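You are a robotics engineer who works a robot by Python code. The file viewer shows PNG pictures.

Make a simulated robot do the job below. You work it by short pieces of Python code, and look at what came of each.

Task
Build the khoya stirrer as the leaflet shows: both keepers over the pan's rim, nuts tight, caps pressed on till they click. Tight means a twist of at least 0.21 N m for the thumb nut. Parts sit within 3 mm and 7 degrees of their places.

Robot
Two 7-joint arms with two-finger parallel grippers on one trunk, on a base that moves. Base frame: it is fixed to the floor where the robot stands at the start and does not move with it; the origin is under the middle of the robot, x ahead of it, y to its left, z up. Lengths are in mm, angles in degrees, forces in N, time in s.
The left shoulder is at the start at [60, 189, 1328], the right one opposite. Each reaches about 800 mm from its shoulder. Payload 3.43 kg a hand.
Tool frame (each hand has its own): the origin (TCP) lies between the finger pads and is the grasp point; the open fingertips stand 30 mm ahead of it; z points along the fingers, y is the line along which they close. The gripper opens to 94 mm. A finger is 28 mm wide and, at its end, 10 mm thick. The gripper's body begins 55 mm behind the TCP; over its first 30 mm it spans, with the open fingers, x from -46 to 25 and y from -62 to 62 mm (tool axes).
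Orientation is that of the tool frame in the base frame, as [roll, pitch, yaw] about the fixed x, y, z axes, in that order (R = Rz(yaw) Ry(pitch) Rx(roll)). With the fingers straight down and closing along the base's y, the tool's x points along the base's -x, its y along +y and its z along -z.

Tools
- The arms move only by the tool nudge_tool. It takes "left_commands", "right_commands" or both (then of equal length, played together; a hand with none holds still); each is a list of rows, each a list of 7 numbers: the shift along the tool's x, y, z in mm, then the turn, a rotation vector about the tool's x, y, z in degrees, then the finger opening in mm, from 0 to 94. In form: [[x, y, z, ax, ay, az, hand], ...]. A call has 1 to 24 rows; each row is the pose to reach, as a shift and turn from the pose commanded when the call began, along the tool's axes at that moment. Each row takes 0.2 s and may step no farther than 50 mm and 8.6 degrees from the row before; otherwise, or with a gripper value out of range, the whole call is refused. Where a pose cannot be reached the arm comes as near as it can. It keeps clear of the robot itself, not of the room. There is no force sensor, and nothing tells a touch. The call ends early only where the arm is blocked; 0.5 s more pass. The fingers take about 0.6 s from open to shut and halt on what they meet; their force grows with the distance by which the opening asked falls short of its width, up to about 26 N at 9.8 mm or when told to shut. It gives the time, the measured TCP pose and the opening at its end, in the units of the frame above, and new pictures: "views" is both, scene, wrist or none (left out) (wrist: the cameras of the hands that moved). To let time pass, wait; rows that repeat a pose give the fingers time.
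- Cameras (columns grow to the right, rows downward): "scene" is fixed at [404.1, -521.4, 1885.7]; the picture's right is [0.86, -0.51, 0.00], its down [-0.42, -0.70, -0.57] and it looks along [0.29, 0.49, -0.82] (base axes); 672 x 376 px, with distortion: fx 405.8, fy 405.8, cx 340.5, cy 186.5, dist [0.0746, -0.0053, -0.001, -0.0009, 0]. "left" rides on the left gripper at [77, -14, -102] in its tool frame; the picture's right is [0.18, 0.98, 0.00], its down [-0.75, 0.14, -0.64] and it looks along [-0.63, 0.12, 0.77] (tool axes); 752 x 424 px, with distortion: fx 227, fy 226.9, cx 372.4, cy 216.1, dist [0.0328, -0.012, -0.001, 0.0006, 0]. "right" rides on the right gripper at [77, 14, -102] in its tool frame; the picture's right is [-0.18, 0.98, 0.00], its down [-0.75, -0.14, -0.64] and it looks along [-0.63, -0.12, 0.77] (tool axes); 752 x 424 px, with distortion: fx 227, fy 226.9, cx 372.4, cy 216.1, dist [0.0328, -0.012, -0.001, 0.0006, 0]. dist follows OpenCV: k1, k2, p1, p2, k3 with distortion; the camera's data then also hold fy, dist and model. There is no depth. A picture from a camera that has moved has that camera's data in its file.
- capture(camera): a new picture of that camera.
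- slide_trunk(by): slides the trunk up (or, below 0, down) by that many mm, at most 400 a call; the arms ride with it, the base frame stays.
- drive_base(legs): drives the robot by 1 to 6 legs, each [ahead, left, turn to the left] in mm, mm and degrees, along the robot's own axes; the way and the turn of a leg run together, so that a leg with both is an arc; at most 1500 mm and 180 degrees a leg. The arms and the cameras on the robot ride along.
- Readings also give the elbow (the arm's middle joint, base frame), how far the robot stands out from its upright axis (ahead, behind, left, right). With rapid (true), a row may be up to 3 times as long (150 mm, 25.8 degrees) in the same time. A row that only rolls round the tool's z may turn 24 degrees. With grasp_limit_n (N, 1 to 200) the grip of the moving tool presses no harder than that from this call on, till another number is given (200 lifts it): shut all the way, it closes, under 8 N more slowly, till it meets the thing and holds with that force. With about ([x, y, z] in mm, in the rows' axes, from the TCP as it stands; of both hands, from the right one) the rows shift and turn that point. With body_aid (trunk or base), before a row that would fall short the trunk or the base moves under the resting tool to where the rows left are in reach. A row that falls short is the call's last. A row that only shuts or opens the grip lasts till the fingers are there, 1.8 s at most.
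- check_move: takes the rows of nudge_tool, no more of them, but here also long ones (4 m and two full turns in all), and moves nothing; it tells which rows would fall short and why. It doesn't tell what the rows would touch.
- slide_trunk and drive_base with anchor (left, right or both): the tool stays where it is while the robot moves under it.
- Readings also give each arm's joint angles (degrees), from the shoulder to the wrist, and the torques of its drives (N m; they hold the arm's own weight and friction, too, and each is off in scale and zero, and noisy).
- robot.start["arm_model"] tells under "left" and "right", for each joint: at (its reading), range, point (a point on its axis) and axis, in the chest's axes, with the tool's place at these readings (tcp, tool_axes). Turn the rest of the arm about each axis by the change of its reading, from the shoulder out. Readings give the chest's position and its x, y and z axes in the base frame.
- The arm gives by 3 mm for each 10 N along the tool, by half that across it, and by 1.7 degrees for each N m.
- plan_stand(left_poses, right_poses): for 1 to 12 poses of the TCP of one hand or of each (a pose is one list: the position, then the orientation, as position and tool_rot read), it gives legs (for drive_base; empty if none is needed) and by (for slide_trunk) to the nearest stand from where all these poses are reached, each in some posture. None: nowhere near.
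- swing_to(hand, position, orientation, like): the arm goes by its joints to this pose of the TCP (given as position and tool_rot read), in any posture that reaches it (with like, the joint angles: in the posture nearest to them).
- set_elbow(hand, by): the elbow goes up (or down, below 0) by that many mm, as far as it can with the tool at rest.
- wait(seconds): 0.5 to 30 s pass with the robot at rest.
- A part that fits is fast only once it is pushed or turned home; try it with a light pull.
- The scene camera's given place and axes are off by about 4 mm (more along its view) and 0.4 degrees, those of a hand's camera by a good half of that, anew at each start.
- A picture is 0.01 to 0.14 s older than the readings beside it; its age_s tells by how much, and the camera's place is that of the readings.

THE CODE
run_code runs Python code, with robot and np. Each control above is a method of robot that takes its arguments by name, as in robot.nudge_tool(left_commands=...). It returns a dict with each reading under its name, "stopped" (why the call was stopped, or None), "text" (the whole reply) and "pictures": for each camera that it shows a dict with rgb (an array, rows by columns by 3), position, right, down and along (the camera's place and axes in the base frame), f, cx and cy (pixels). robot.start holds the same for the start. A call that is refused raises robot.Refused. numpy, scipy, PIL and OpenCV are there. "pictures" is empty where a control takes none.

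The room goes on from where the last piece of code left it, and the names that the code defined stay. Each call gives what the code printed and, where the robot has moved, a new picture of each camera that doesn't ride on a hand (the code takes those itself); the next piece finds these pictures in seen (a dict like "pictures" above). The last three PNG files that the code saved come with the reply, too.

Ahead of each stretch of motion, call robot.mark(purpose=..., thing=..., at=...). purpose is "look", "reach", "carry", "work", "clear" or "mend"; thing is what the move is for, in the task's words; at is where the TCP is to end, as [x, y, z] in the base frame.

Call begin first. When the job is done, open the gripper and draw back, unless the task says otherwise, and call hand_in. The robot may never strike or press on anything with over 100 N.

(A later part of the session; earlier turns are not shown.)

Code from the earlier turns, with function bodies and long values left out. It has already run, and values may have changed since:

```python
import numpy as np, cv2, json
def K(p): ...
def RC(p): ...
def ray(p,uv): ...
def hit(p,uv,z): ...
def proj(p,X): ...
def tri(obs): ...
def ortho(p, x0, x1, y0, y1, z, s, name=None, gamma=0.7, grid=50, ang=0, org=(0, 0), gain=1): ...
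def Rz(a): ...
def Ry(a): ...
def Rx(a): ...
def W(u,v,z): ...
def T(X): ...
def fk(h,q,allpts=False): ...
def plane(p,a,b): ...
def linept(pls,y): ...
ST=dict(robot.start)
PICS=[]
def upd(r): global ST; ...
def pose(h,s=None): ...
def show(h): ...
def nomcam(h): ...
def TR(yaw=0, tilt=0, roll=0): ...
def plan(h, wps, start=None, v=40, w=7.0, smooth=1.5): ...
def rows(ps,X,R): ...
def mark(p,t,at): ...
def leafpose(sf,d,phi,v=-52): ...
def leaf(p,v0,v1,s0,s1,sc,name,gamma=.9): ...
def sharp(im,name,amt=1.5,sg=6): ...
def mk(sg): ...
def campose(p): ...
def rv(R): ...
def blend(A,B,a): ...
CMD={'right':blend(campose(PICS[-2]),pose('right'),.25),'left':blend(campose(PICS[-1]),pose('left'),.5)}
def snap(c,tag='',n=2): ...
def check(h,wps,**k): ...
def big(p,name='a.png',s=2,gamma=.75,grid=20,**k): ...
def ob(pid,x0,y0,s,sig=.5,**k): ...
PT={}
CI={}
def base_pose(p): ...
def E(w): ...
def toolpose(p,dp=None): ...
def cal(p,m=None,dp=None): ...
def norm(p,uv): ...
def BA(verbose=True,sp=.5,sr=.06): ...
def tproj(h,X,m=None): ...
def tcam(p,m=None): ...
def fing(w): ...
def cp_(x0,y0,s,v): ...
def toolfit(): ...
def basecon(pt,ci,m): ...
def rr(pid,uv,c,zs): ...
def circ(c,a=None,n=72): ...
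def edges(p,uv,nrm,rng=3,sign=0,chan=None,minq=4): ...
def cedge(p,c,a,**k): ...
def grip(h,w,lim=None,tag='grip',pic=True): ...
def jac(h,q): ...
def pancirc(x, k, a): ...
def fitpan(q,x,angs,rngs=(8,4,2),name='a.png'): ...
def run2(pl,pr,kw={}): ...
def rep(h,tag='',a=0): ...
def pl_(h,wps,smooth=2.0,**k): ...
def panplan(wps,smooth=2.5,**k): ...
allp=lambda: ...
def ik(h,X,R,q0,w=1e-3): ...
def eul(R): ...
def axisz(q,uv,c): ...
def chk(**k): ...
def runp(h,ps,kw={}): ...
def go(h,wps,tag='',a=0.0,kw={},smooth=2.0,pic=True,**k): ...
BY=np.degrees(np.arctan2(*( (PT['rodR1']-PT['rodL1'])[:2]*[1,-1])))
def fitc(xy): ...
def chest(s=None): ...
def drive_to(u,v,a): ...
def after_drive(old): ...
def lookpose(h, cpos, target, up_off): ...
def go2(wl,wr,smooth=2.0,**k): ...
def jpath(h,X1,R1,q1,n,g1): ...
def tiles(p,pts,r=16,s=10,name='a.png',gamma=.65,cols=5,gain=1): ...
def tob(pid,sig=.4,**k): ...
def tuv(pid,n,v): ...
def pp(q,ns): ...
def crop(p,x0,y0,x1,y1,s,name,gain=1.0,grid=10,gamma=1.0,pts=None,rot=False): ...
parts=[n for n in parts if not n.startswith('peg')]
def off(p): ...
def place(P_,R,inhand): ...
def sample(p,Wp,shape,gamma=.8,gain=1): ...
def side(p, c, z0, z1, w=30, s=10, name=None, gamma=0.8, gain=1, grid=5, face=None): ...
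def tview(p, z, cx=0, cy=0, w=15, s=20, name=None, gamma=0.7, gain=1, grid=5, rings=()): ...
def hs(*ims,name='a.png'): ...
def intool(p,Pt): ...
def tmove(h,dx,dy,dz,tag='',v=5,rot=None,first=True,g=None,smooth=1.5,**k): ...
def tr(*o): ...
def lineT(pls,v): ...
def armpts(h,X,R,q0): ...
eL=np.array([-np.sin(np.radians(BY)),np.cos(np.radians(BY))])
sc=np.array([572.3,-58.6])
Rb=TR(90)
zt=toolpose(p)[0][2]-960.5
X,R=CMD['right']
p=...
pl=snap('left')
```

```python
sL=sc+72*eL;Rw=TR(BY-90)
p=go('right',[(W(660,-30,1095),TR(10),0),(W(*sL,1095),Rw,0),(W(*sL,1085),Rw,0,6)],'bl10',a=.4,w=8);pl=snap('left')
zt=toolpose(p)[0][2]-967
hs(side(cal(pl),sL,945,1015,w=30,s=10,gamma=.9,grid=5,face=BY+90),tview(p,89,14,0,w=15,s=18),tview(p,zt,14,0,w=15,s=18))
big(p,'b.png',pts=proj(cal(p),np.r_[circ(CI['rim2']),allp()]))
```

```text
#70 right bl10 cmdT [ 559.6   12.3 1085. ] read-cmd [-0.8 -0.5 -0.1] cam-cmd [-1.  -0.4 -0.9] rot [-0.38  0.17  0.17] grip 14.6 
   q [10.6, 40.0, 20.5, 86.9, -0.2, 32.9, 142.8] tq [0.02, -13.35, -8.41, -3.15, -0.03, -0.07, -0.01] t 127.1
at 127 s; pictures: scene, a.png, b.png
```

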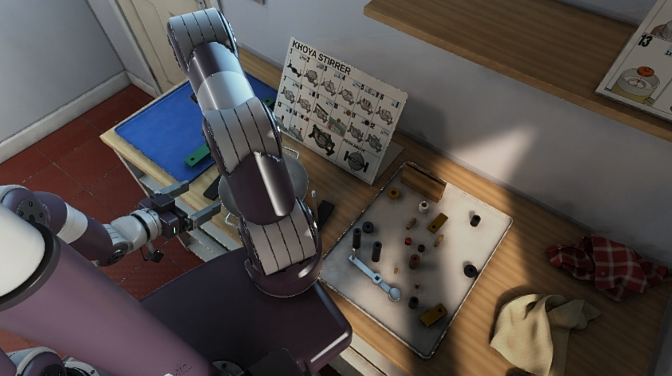

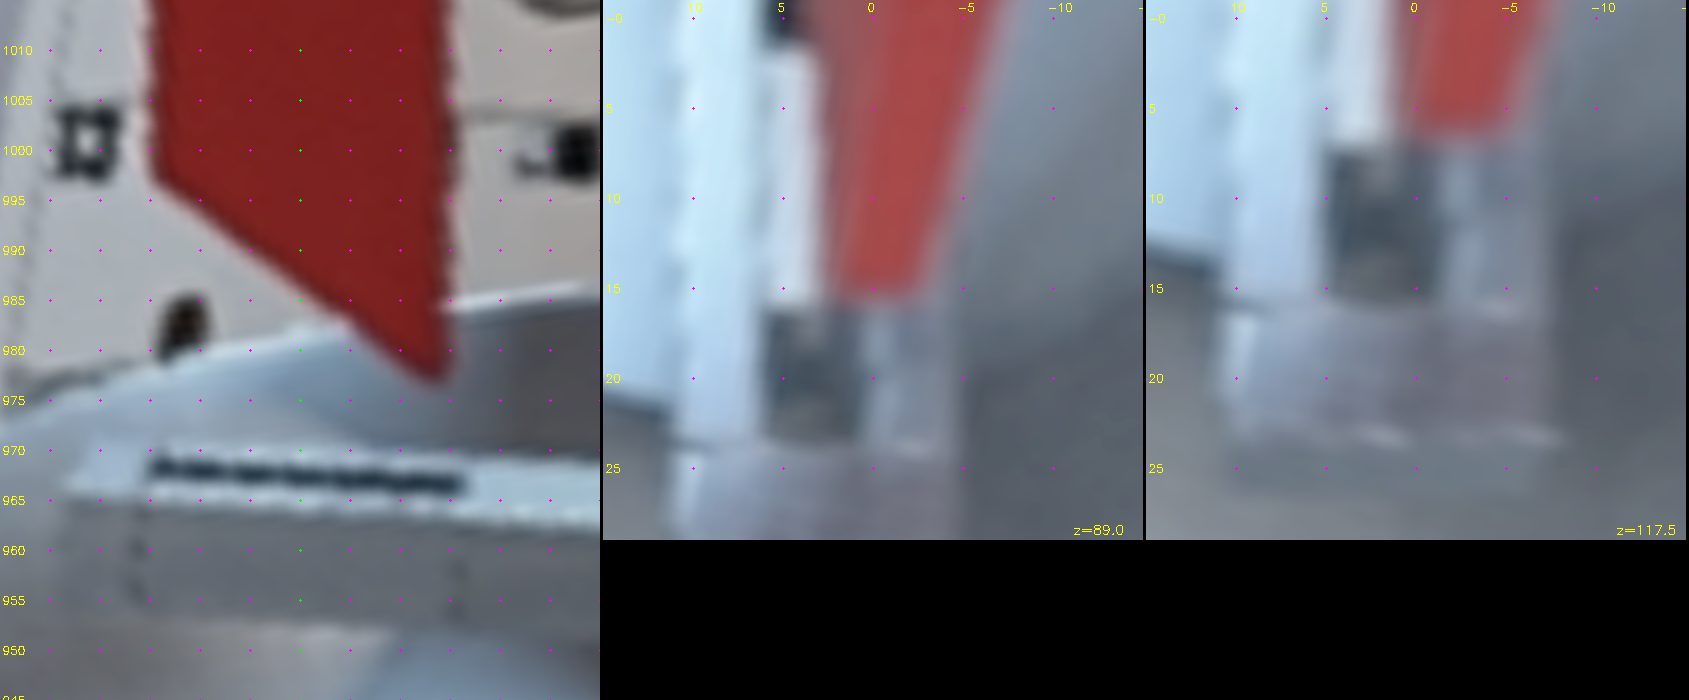

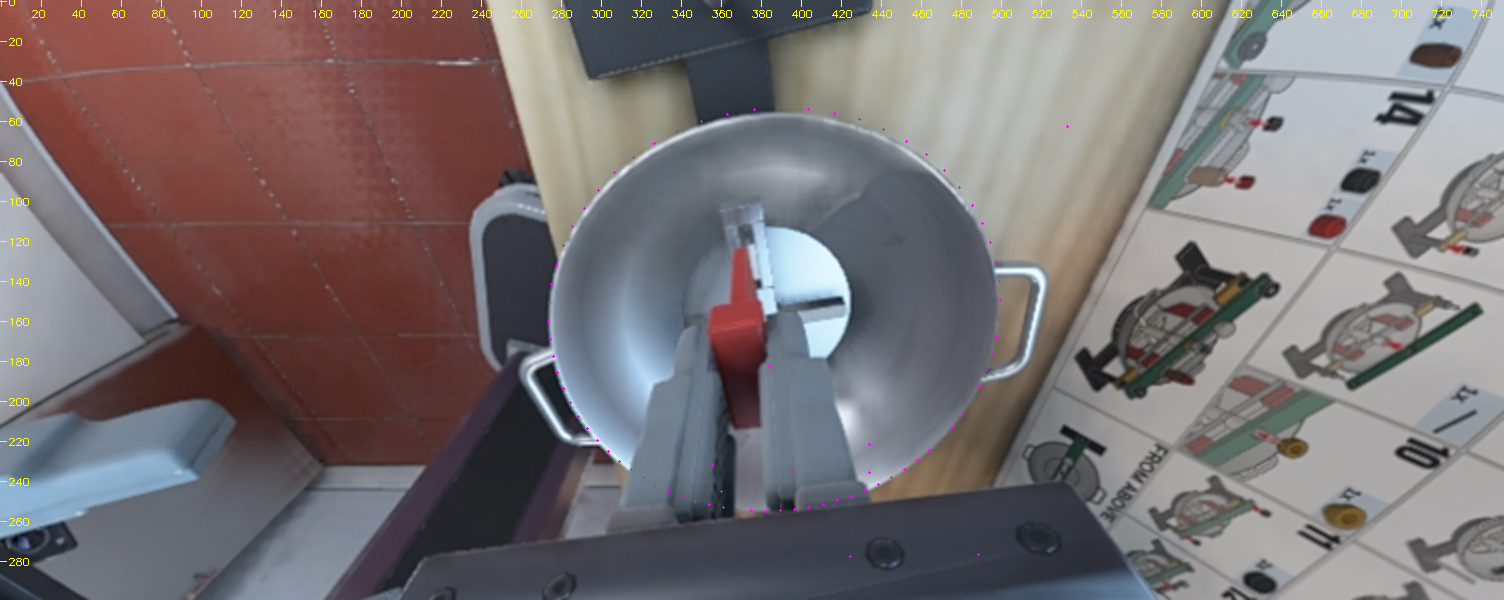

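```python
X,R=CMD['right']
p=go('right',[(X+R@[1.2,2,4],R,0,4),(X+R@[1.2,2,15],R,0,5),(X+R@[-0.3,2,26],R,0,5)],'bl11',smooth=1.5);pl=snap('left')
zt=toolpose(p)[0][2]-967.5
hs(side(cal(pl),sL,940,1010,w=25,s=10,gamma=.9,grid=5,face=BY+90),tview(p,89,14,0,w=15,s=18),tview(p,zt,14,0,w=15,s=18))
```

```text
#72 right bl11 cmdT [ 561.3   12.1 1058.8] read-cmd [ 0.  -0.2  6. ] cam-cmd [0.4 0.4 4.5] rot [-0.04 -0.54 -0.36] grip 14.6 
   q [10.9, 42.9, 21.3, 85.1, -0.4, 30.5, 143.1] tq [0.25, -8.2, -4.73, -0.96, 0.18, 0.19, 0.05] t 129.0
at 130 s; pictures: scene, a.png
```

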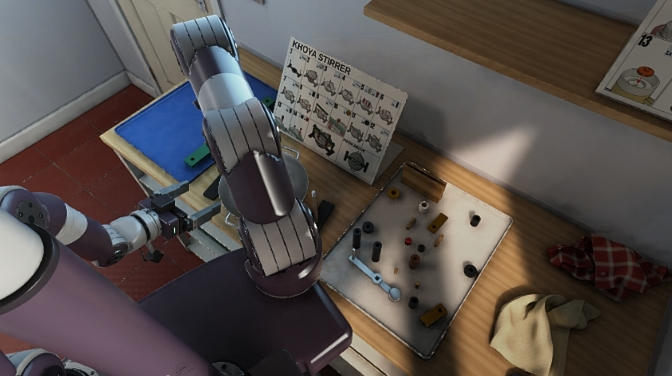

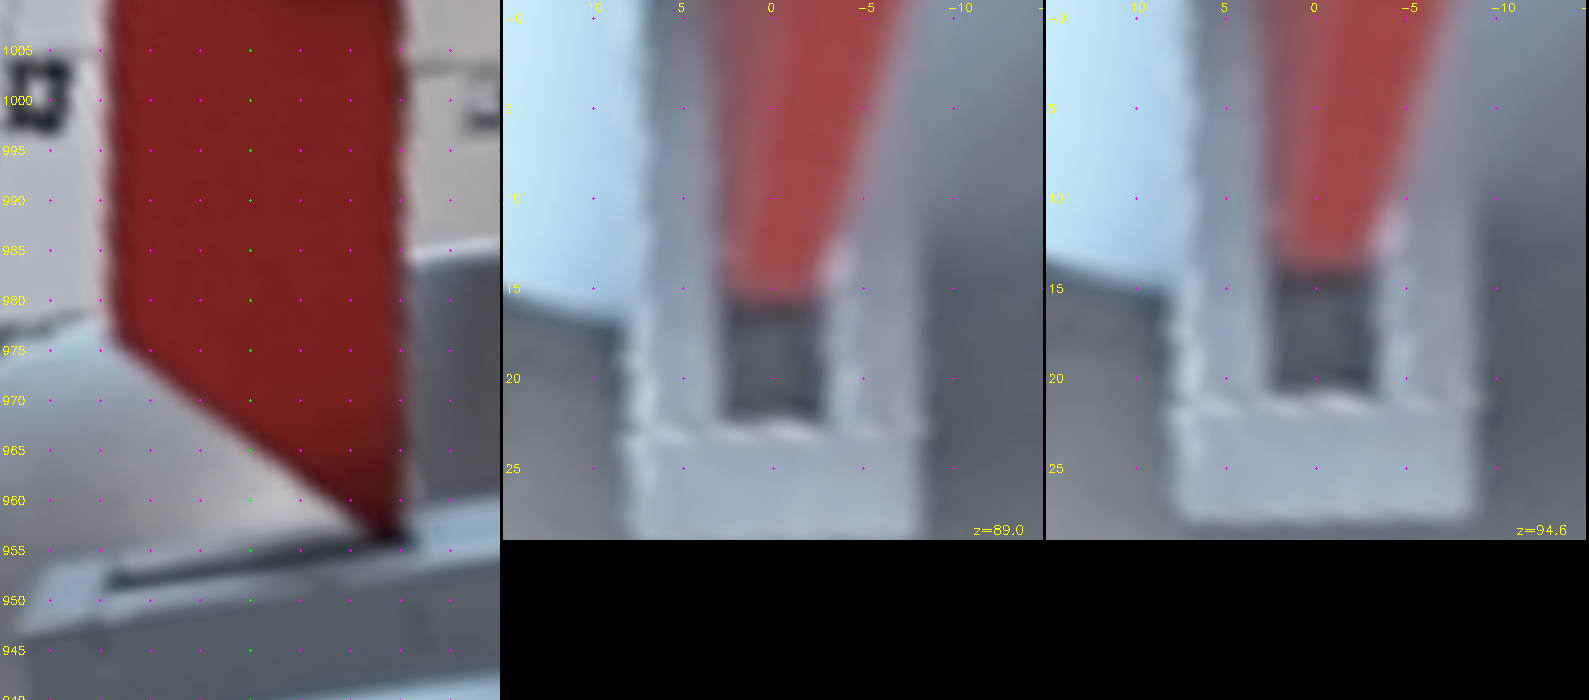

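```python
side(cal(pl),sc,915,1075,w=130,s=5,gamma=.9,grid=10,face=BY+90,name='a.png')
crop(cal(p),270,40,510,270,4,'b.png',gamma=.9)
```

```text
at 130 s; pictures: a.png, b.png
```

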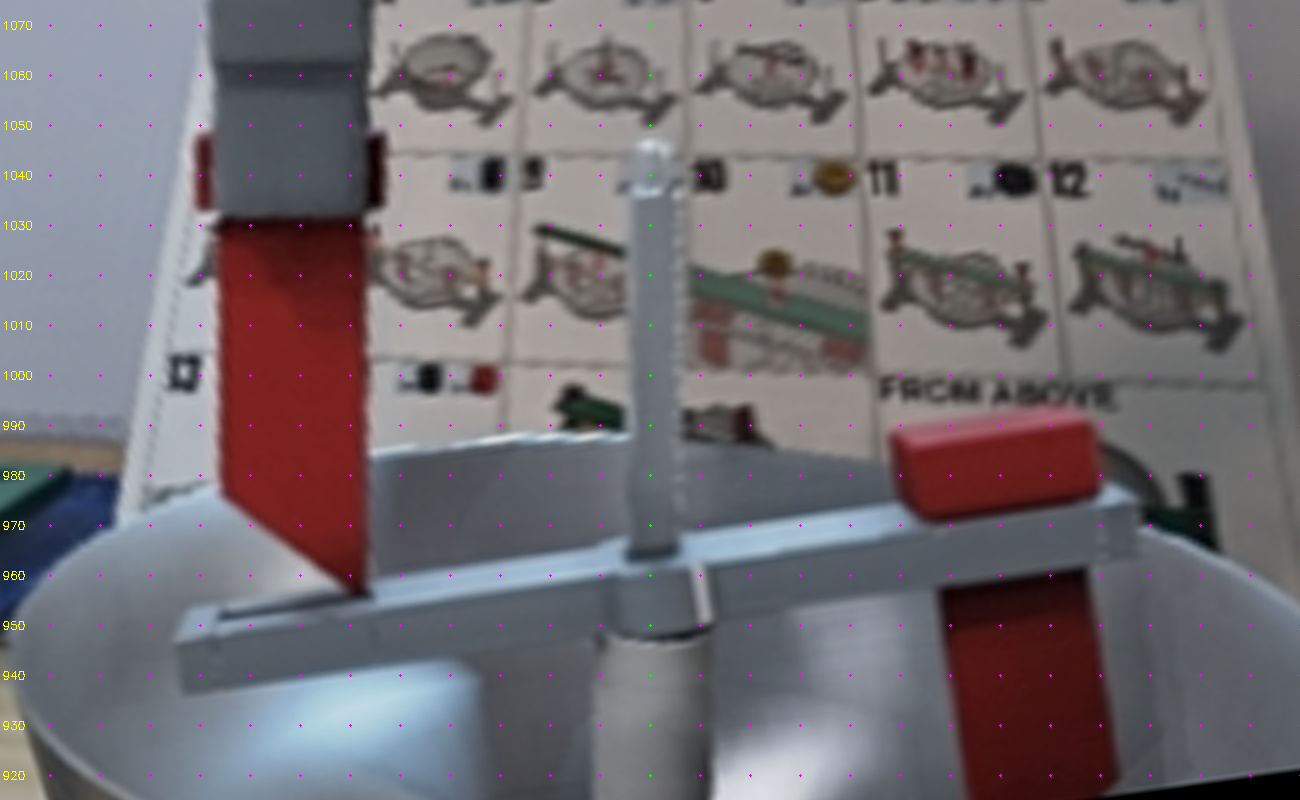

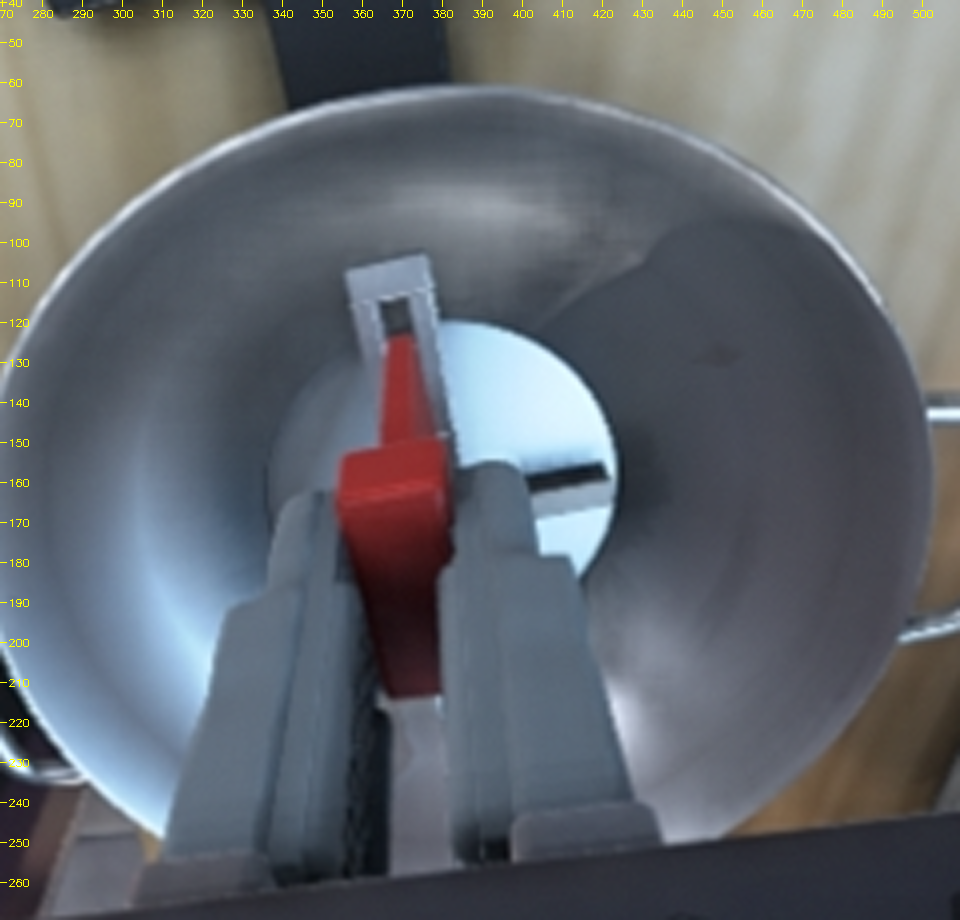

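```python
def tplane(p,z0,k,x0,x1,y0,y1,s,gamma=.8,lines=()):
    Y,X=np.meshgrid(np.arange(y1,y0,-1/s),np.arange(x0,x1,1/s));im=sample(tcam(p),np.stack([X,Y,z0+k*X],-1),X.shape,gamma)
    for x in np.arange(np.ceil(x0/5)*5,x1,5):
        r=int(round((x-x0)*s));cv2.putText(im,f'{x:.0f}',(2,r+4),0,.38,(255,255,0),1)
        for y in np.arange(np.ceil(y0/5)*5,y1,5): cv2.circle(im,(int(round((y1-y)*s)),r),1,(255,0,255) if y else (0,255,0),-1)
    return im
hs(tplane(PICS[70],117,-.052,-35,30,-15,20,13),tplane(PICS[72],110.5,.14,-35,30,-15,20,13),tplane(PICS[58],118.4,0,-35,30,-15,20,13))
hs(tplane(PICS[70],99.3,-.71,-25,22,-12,12,16,gamma=.6),tplane(PICS[68],99.3,-.71,-25,22,-12,12,16,gamma=.6),tplane(PICS[56],100.3,-.71,-25,22,-12,12,16,gamma=.6),name='b.png')
```

```text
at 130 s; pictures: a.png, b.png
```

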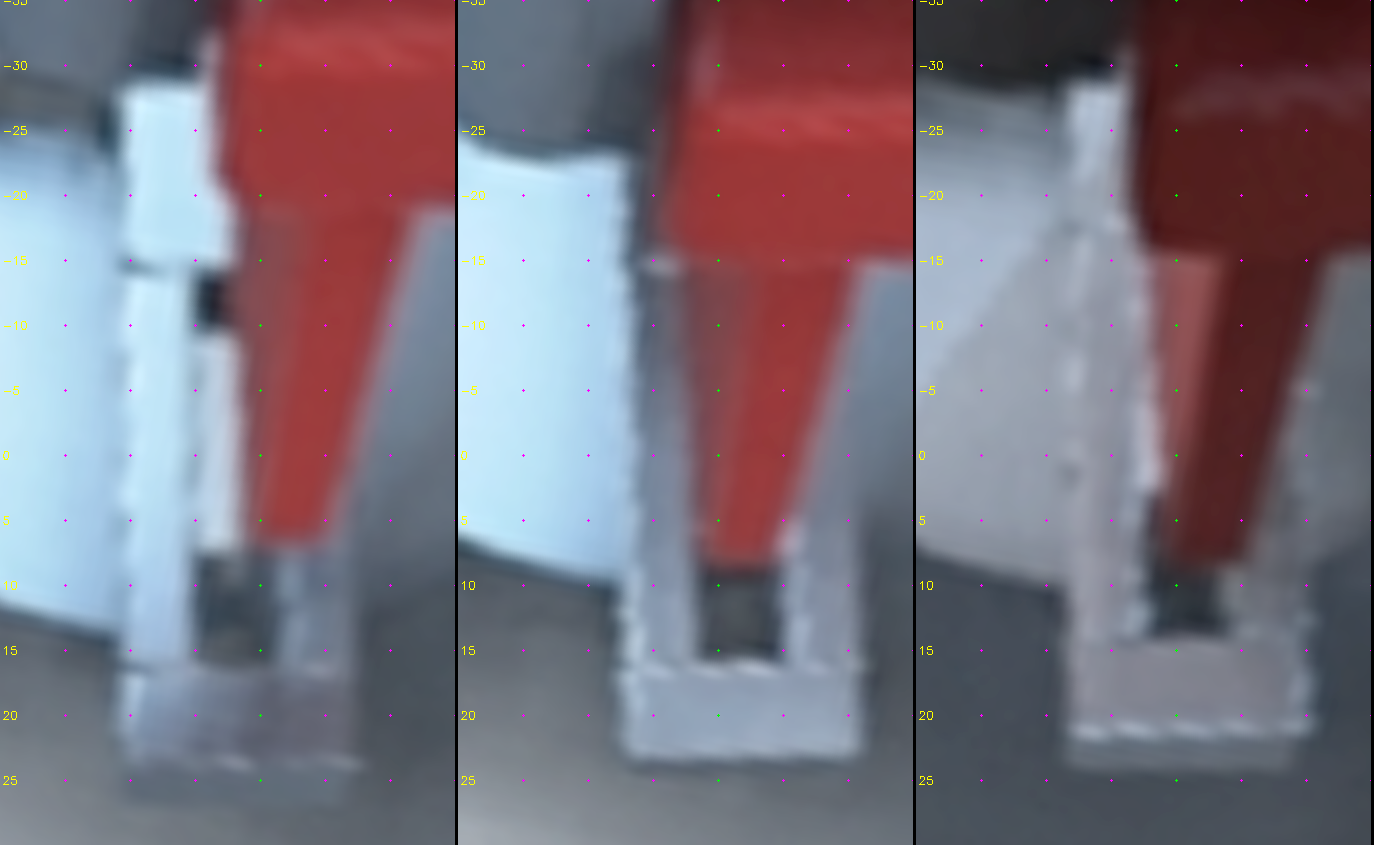

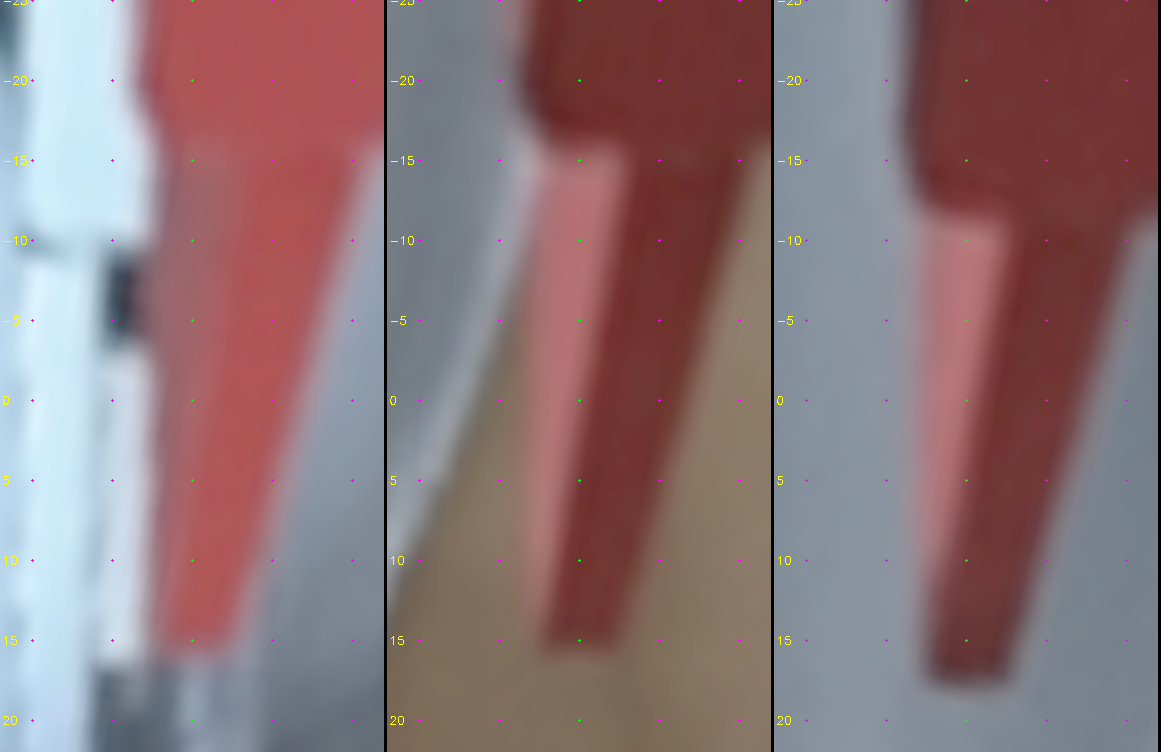

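```python
mark('mend','blade',CMD['right'][0]+[0,0,18.5])
X,R=CMD['right']
p=go('right',[(X+R@[0,0,-16],R,0,7),(X+R@[1.2,-1.0,-18.5],R,0,3)],'bl12',smooth=1.5);pl=snap('left')
zt=toolpose(p)[0][2]-967
hs(side(cal(pl),sL,940,1010,w=25,s=10,gamma=.9,grid=5,face=BY+90),tplane(p,zt,-.052,-25,28,-12,14,14),tplane(p,99.3,-.71,-25,28,-12,14,14))
side(cal(pl),sc,915,1075,w=130,s=4,gamma=.9,grid=10,face=BY+90,name='b.png');
```

```text
#74 right bl12 cmdT [ 560.1   13.1 1077.3] read-cmd [-0.3 -1.4 -1. ] cam-cmd [-0.9 -1.6 -0.5] rot [-0.06 -0.19 -0.28] grip 14.6 
   q [10.8, 40.8, 21.0, 86.4, -0.5, 31.7, 143.3] tq [-0.41, -12.91, -8.47, -3.26, 0.07, 0.0, 0.05] t 131.1
at 131 s; pictures: scene, a.png, b.png
```

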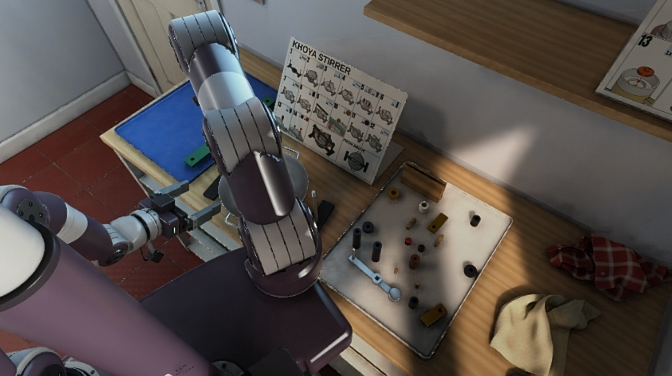

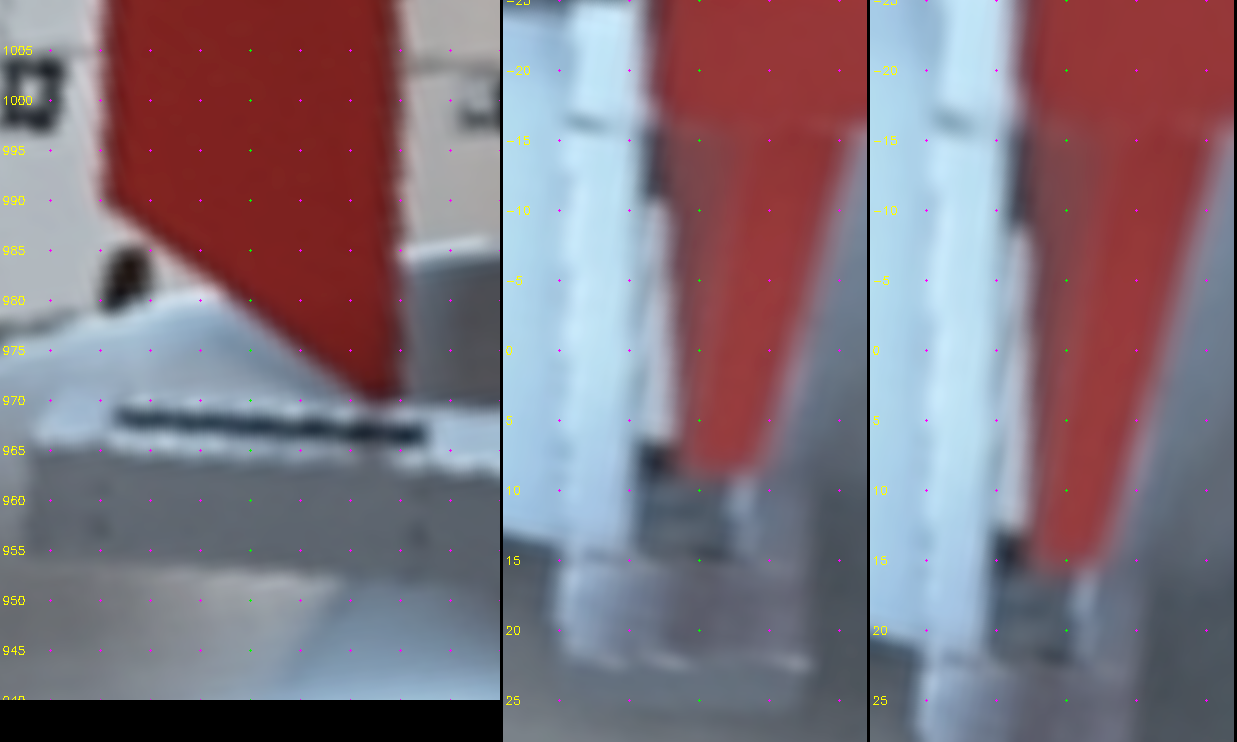

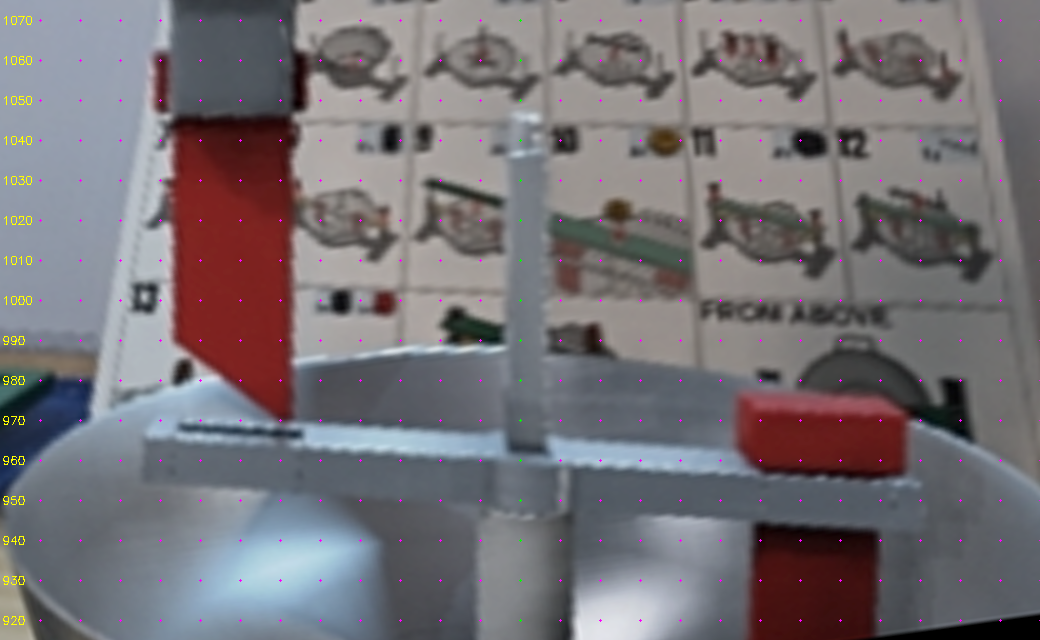

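```python
X,R=CMD['right']
p=go('right',[(X+R@[1.5,0.8,0.5],R,0,1.2),(X+R@[1.5,0.8,6.5],R,0,2)],'bl13',smooth=1.5);pl=snap('left')
zt=toolpose(p)[0][2]-967
hs(side(cal(pl),sL,940,1010,w=25,s=10,gamma=.9,grid=5,face=BY+90),tplane(p,zt,-.052,-25,28,-12,14,14),tplane(p,99.3,-.71,-25,28,-12,14,14))
```

```text
#76 right bl13 cmdT [ 560.6   14.7 1070.8] read-cmd [-1.  -1.2 -0.8] cam-cmd [-0.8 -1.1 -1. ] rot [-0.07 -0.22 -0.32] grip 14.6 
   q [10.6, 41.9, 21.1, 85.6, -0.5, 31.4, 143.5] tq [-0.51, -13.44, -8.69, -3.26, -0.02, -0.05, 0.07] t 132.6
at 133 s; pictures: scene, a.png
```

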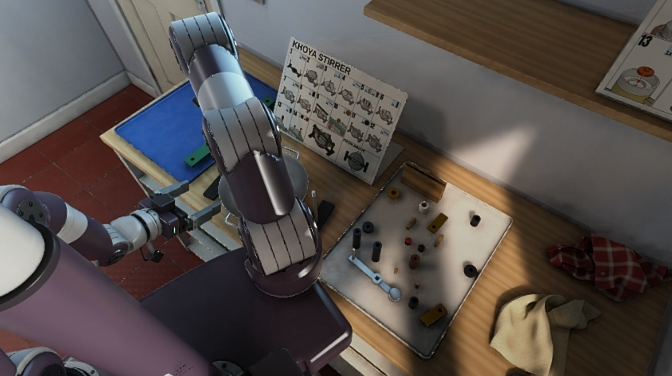

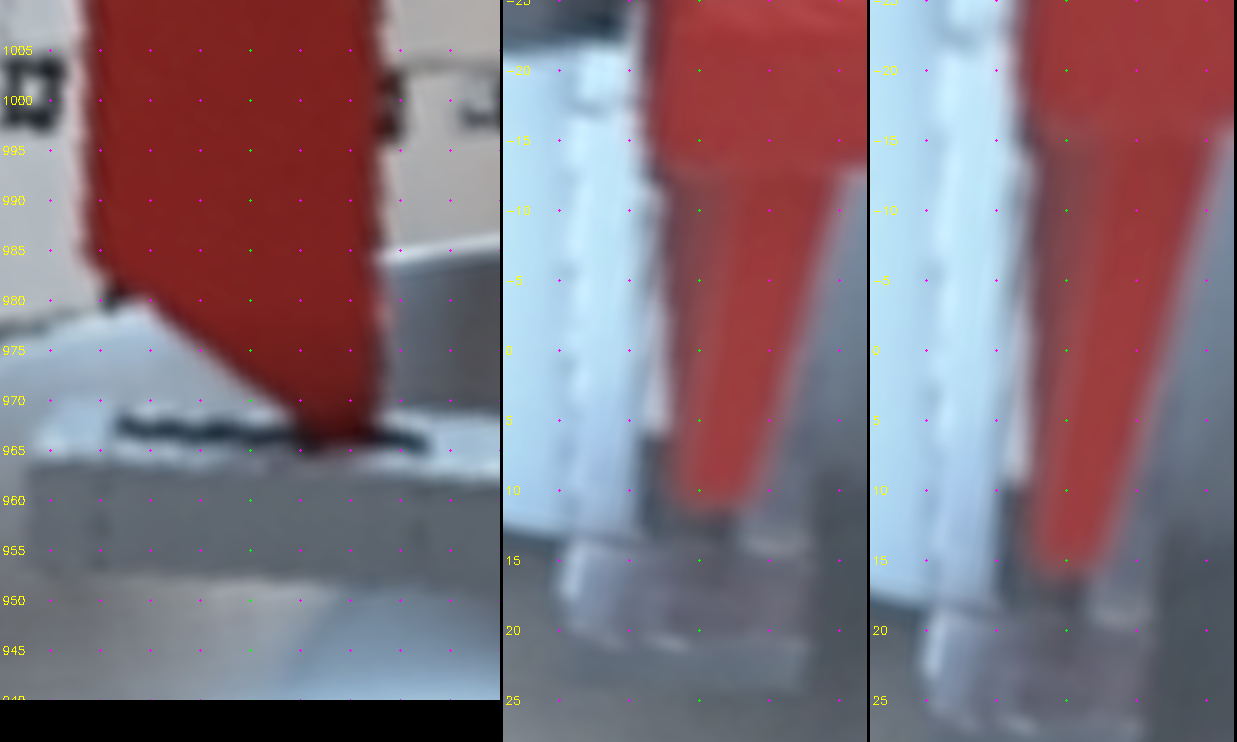

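```python
mark('carry','blade',W(560,12,993))
X,R=CMD['right']
p=go('right',[(X+R@[-3.4,0.4,10],R,0,4),(X+R@[-3.4,0.4,26],R,0,5)],'bl14',smooth=1.5);pl=snap('left')
zt=toolpose(p)[0][2]-966
hs(side(cal(pl),sL,925,1010,w=28,s=8,gamma=.9,grid=5,face=BY+90),tplane(p,zt,-.03,-15,30,-12,14,14))
```

```text
#78 right bl14 cmdT [ 561.6   11.4 1044.8] read-cmd [-0.4 -0.2  0. ] cam-cmd [ 0.1 -1.3  0.7] rot [-0.02 -0.29 -0.33] grip 14.6 
   q [10.9, 45.0, 22.2, 84.1, -0.6, 28.6, 143.4] tq [-0.32, -13.45, -8.48, -3.03, 0.02, -0.01, 0.09] t 134.4
at 134 s; pictures: scene, a.png
```

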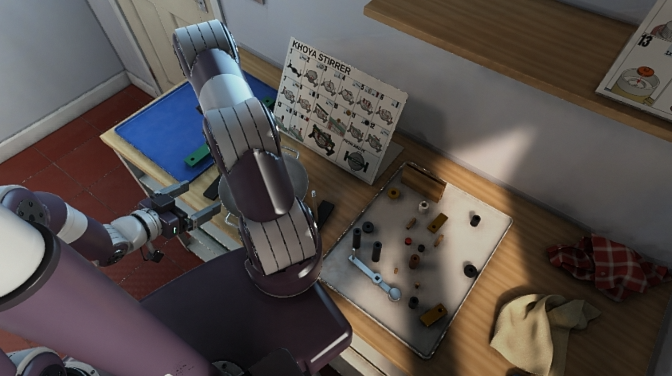

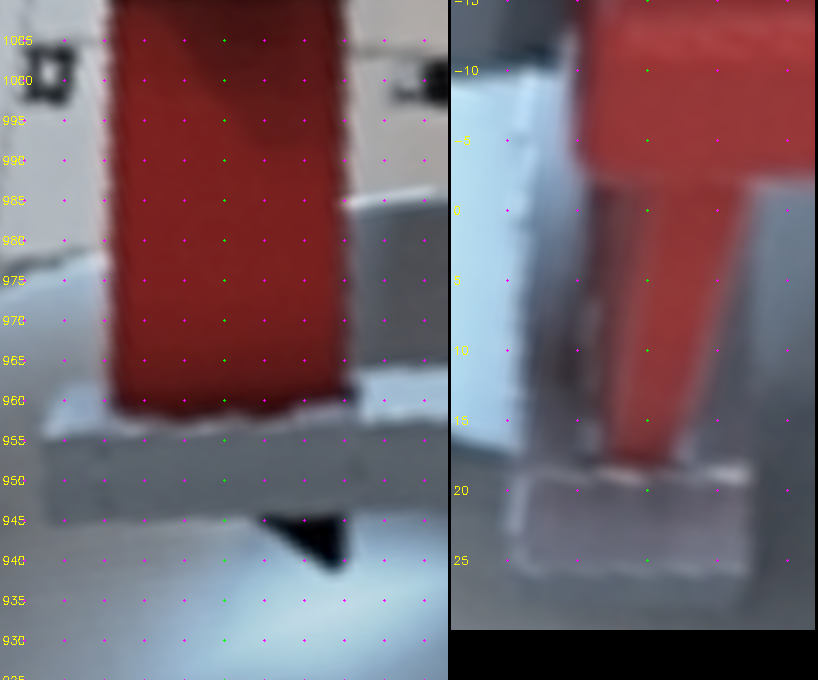

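```python
X,R=CMD['right']
p=go('right',[(X+R@[-0.9,0.1,0.3],R,0,1),(X+R@[-0.9,0.1,10],R,0,4)],'bl15',smooth=1.5);pl=snap('left')
zt=toolpose(p)[0][2]-960
hs(side(cal(pl),sL,915,1000,w=28,s=8,gamma=.9,grid=5,face=BY+90),tplane(p,zt,0,-15,30,-12,14,14))
```

```text
#80 right bl15 cmdT [ 561.8   10.5 1034.8] read-cmd [ 0.1 -1.3 -0.7] cam-cmd [ 1.1 -1.2  0.3] rot [ 0.06 -0.35 -0.34] grip 14.6 
   q [11.1, 46.2, 22.7, 83.6, -0.5, 27.3, 143.1] tq [-0.13, -13.84, -8.2, -2.84, 0.04, 0.13, 0.01] t 135.9
at 136 s; pictures: scene, a.png
```

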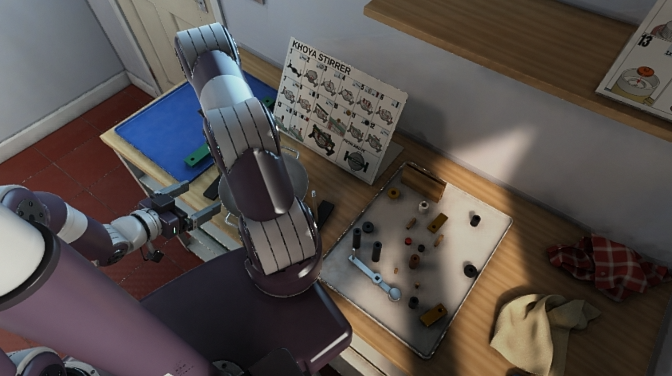

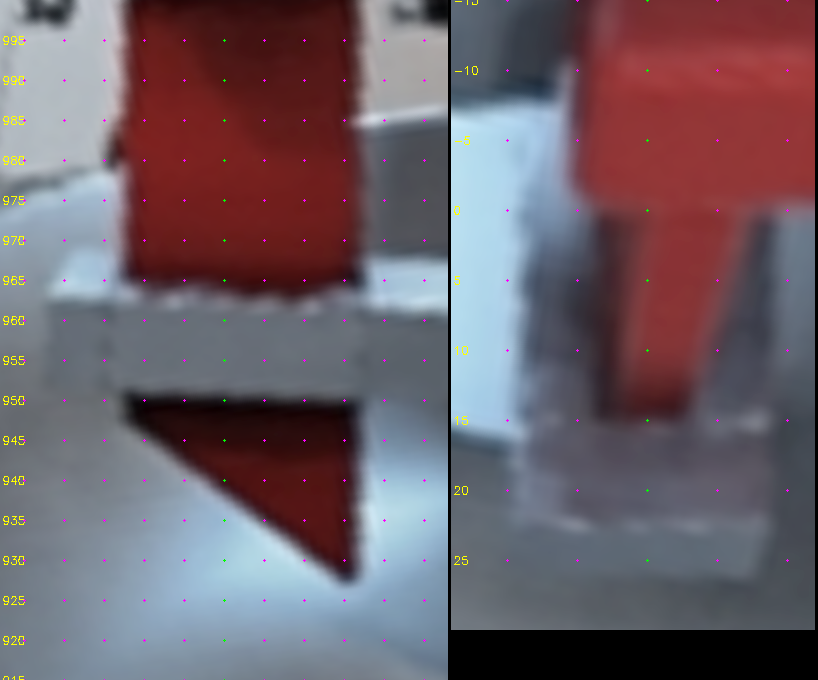

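```python
X,R=CMD['right']
p=go('right',[(X+R@[0.3,0,35],R,0,12),(X+R@[0.3,0,43.2],R,0,5)],'bl16',smooth=1.5);pl=snap('left')
a=side(cal(pl),sc,915,1060,w=110,s=4,gamma=.9,grid=10,face=BY+90)
X,R=CMD['right']
mark('clear','blade',X+[0,0,100])
p=go('right',[(X+[0,0,.5],R,30,0.4),(X+[0,0,100],R,40,30)],'bl17',smooth=1.5);pl=snap('left')
b=side(cal(pl),sc,915,1060,w=110,s=4,gamma=.9,grid=10,face=BY+90);hs(a,b)
big(p,'b.png',pts=proj(cal(p),np.r_[circ(CI['rim2']),allp()]))
```

```text
#82 right bl16 cmdT [561.7  10.7 991.6] read-cmd [ 0.5 -0.8 -1.1] cam-cmd [ 1.3 -2.   1.5] rot [-0.03 -0.29 -0.27] grip 14.6 
   q [11.1, 52.5, 23.7, 79.6, -0.6, 24.1, 143.2] tq [-0.19, -13.42, -8.54, -2.57, 0.05, 0.1, 0.05] t 137.6
#84 right bl17 cmdT [ 561.7   10.7 1091.6] read-cmd [-0.2 -3.6 -1. ] cam-cmd [-0.7 -2.5 -1. ] rot [ 0.03  0.19 -0.33] grip 39.8 
   q [11.3, 38.4, 21.2, 87.3, 0.2, 33.3, 142.3] tq [-0.22, -12.69, -8.65, -3.45, 0.03, 0.07, 0.04] t 139.4
at 139 s; pictures: scene, a.png, b.png
```

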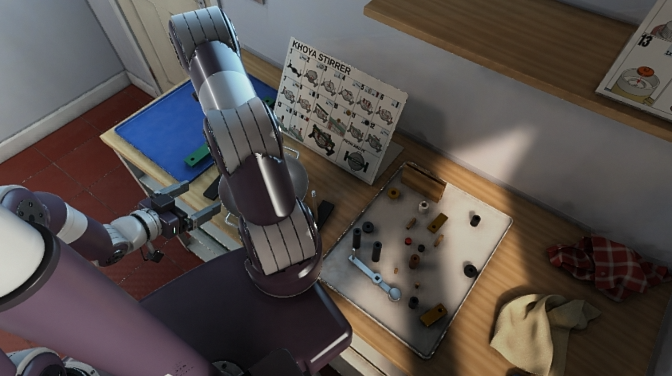

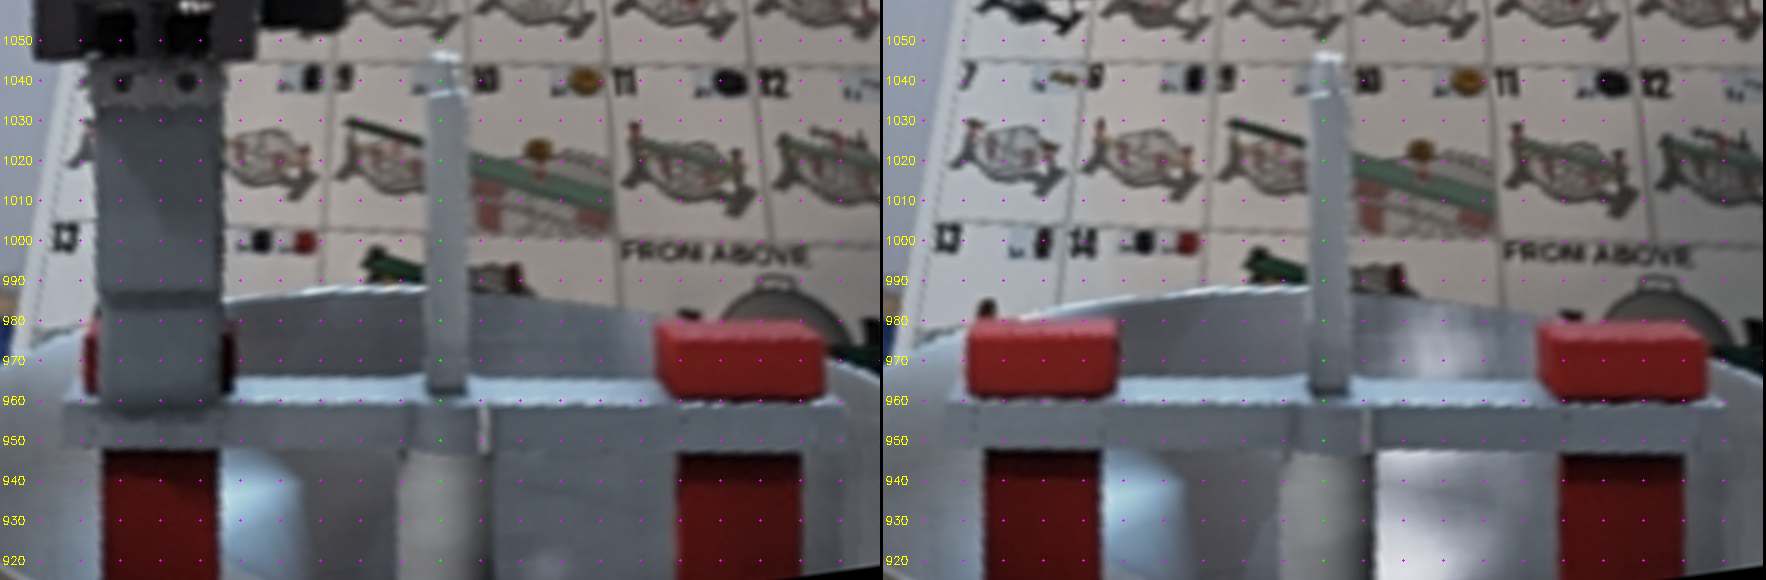

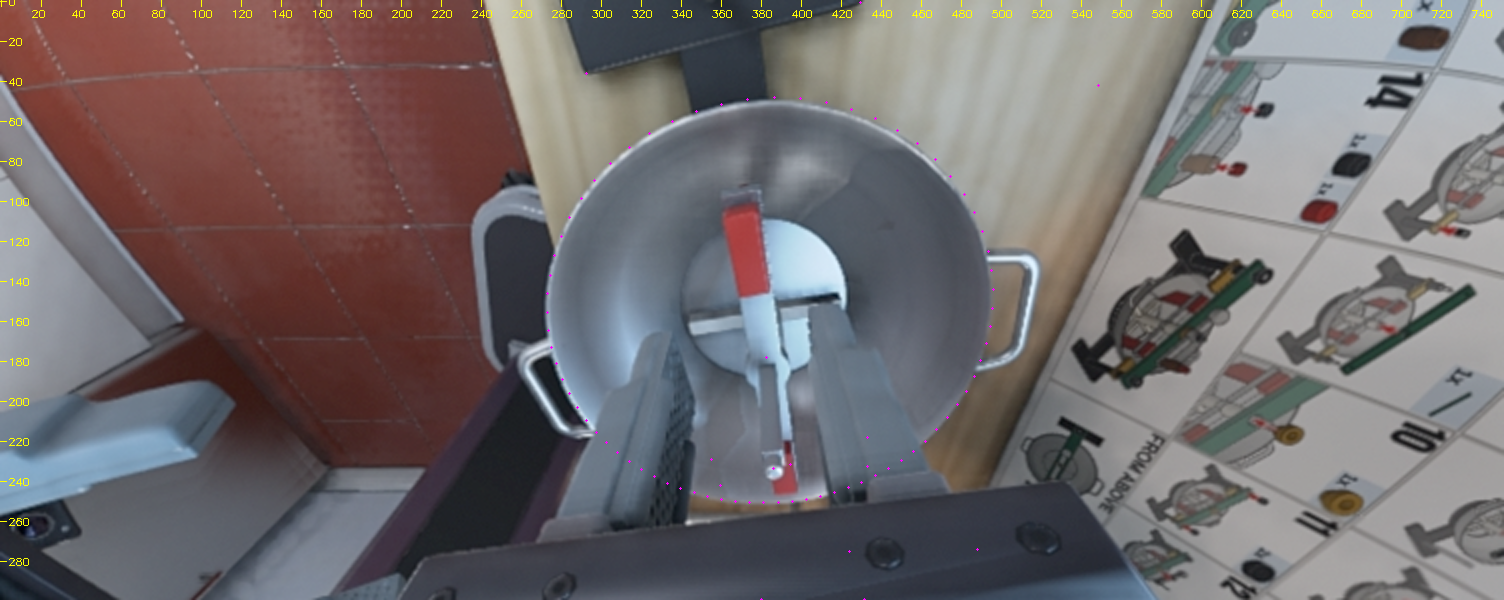

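```python
CMD['right']=blend(CMD['right'],blend(campose(p),pose('right'),.35),.6)
Rw=TR(-80)
mark('reach','collar',W(825.5,-440.9,907))
p=go('right',[(W(660,-120,1090),Rw,38),(W(815,-425,1010),Rw,36),(W(825.5,-440.9,955),Rw,36,22)],'col1',a=.5)
q=cal(p);big(q,'a.png',gamma=.7,pts=proj(q,[W(*PT[n]) for n in parts]))
c=intool(p,PT['collar']);print(c)
hs(tview(p,c[2],0,0,w=20,s=14,rings=[(*c[:2],7),(*c[:2],12)]),tview(p,c[2]+29,0,0,w=20,s=14,rings=[(*c[:2],12)]),name='b.png')
```

```text
#86 right col1 cmdT [ 825.5 -440.9  955. ] read-cmd [4.2 1.  2. ] cam-cmd [3.3 0.7 2.4] rot [-0.21  0.   -0.1 ] grip 36.6 
   q [81.7, 64.3, 20.1, 65.6, -0.1, 29.9, 72.2] tq [-0.1, -15.39, -8.26, -2.65, 0.01, -0.04, 0.08] t 143.6
[ 0.08 -3.02 63.73]
at 144 s; pictures: scene, a.png, b.png
```

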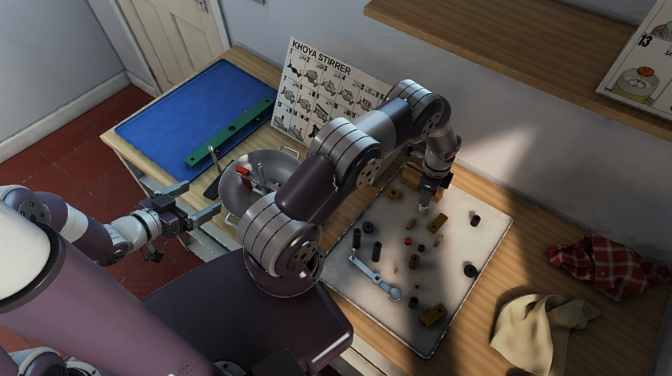

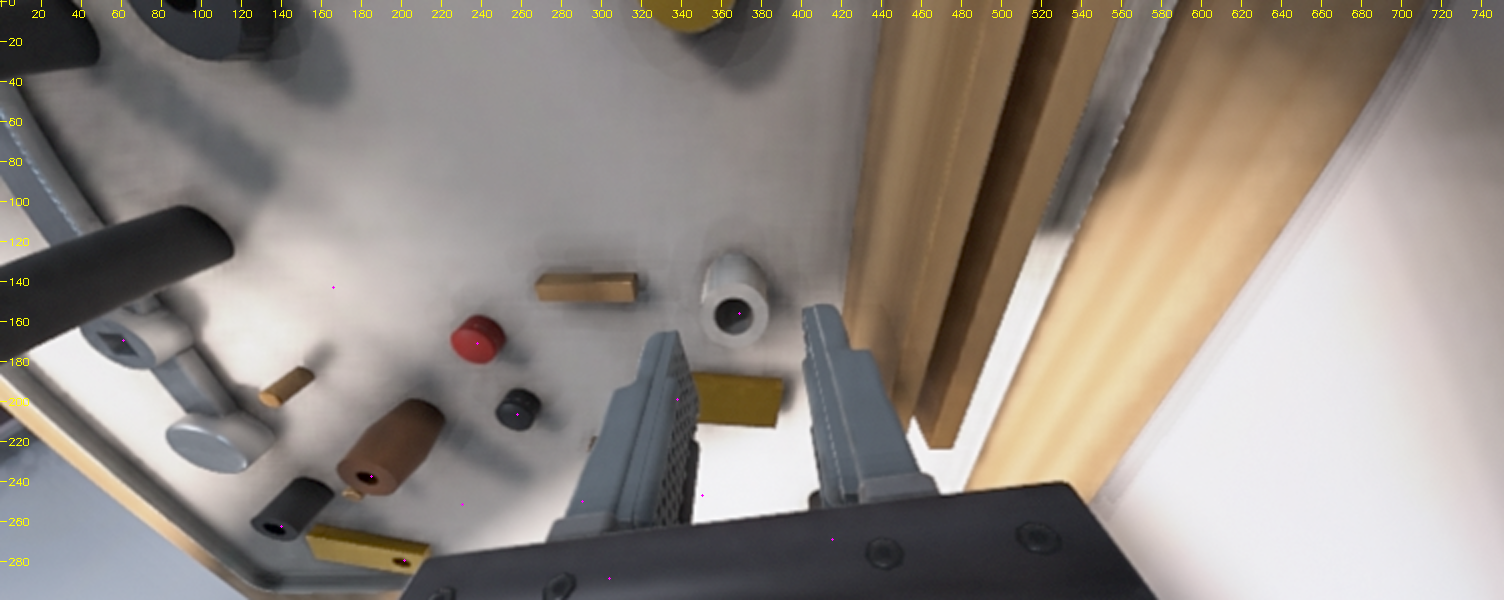

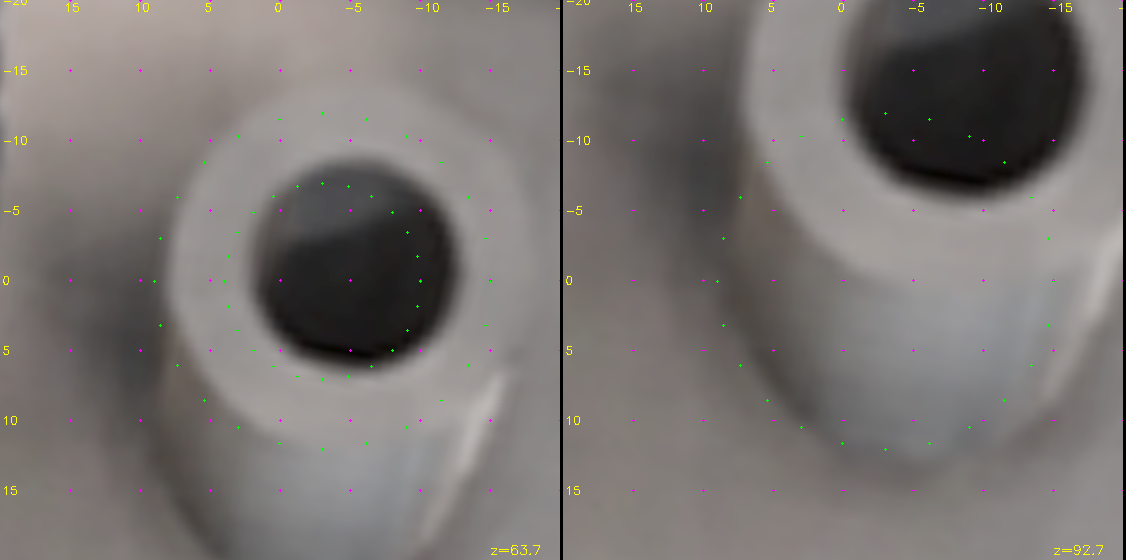

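```python
LASTX={}
def rep(h,tag='',a=0):
    p=snap(h,tag);C=campose(p);M=pose(h);X,R=CMD[h]
    print(f"#{p['id']} {h} {tag} cmdT",T(X).round(1),'read-cmd',T(M[0]-X).round(1),'cam-cmd',T(C[0]-X).round(1),'rot',T(rv(C[1]@R.T)).round(2),'grip',ST[h+'_grip_width'],'\n   q',ST[h+'_joint angles'],'tq',ST[h+'_joint torques'],'t',ST['time'])
    if a:
        Me=blend(C,M,.4);e=Me[0]-X;w=0.08*rv(Me[1]@R.T)
        if h in LASTX:
            d=X-LASTX[h];w=w+0.45*np.degrees(np.cross(d,e)/(d@d+200**2))
        CMD[h]=(X+0.8*e,E(w)@R);p['cmd']=(CMD[h][0],Me[1]);LASTX[h]=CMD[h][0]
    else: p['cmd']=(X,blend(C,M,.4)[1])
    return p
X,R=CMD['right'];CMD['right']=(X+W(1.8,.4,1.0),E(W(-.1,0,.35))@R);LASTX['right']=CMD['right'][0];PICS[86]['nocmd']=True
p=tmove('right',-0.8,-5.3,49.5,'col2',v=14,g=34)
hs(tview(p,14.2,0,0,w=20,s=14,rings=[(0,0,7.4),(0,0,13)]),tview(p,43,0,0,w=20,s=14,rings=[(0,0,13)]),name='a.png')
pg=grip('right',0)
hs(tview(pg,14.2,0,0,w=20,s=14,rings=[(0,0,7.4),(0,0,13)]),tview(pg,43,0,0,w=20,s=14,rings=[(0,0,13)]),name='b.png')
```

```text
#87 right col2 cmdT [ 824.  -442.   907.6] read-cmd [-0.3  1.  -1.1] cam-cmd [-0.5  0.9 -0.3] rot [ 0.33 -0.2  -0.37] grip 33.9 
   q [82.0, 72.2, 20.1, 60.3, 0.5, 27.0, 71.3] tq [-0.41, -14.79, -8.53, -3.19, -0.04, 0.04, 0.05] t 145.7
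#88 grip grip 23.4 read-cmd [-0.6  1.5 -1.3] cam-cmd [-0.7  1.3 -0.5] tq [-0.1, -15.11, -8.26, -2.83, 0.05, 0.02, 0.02] t 146.3
at 146 s; pictures: scene, a.png, b.png
```

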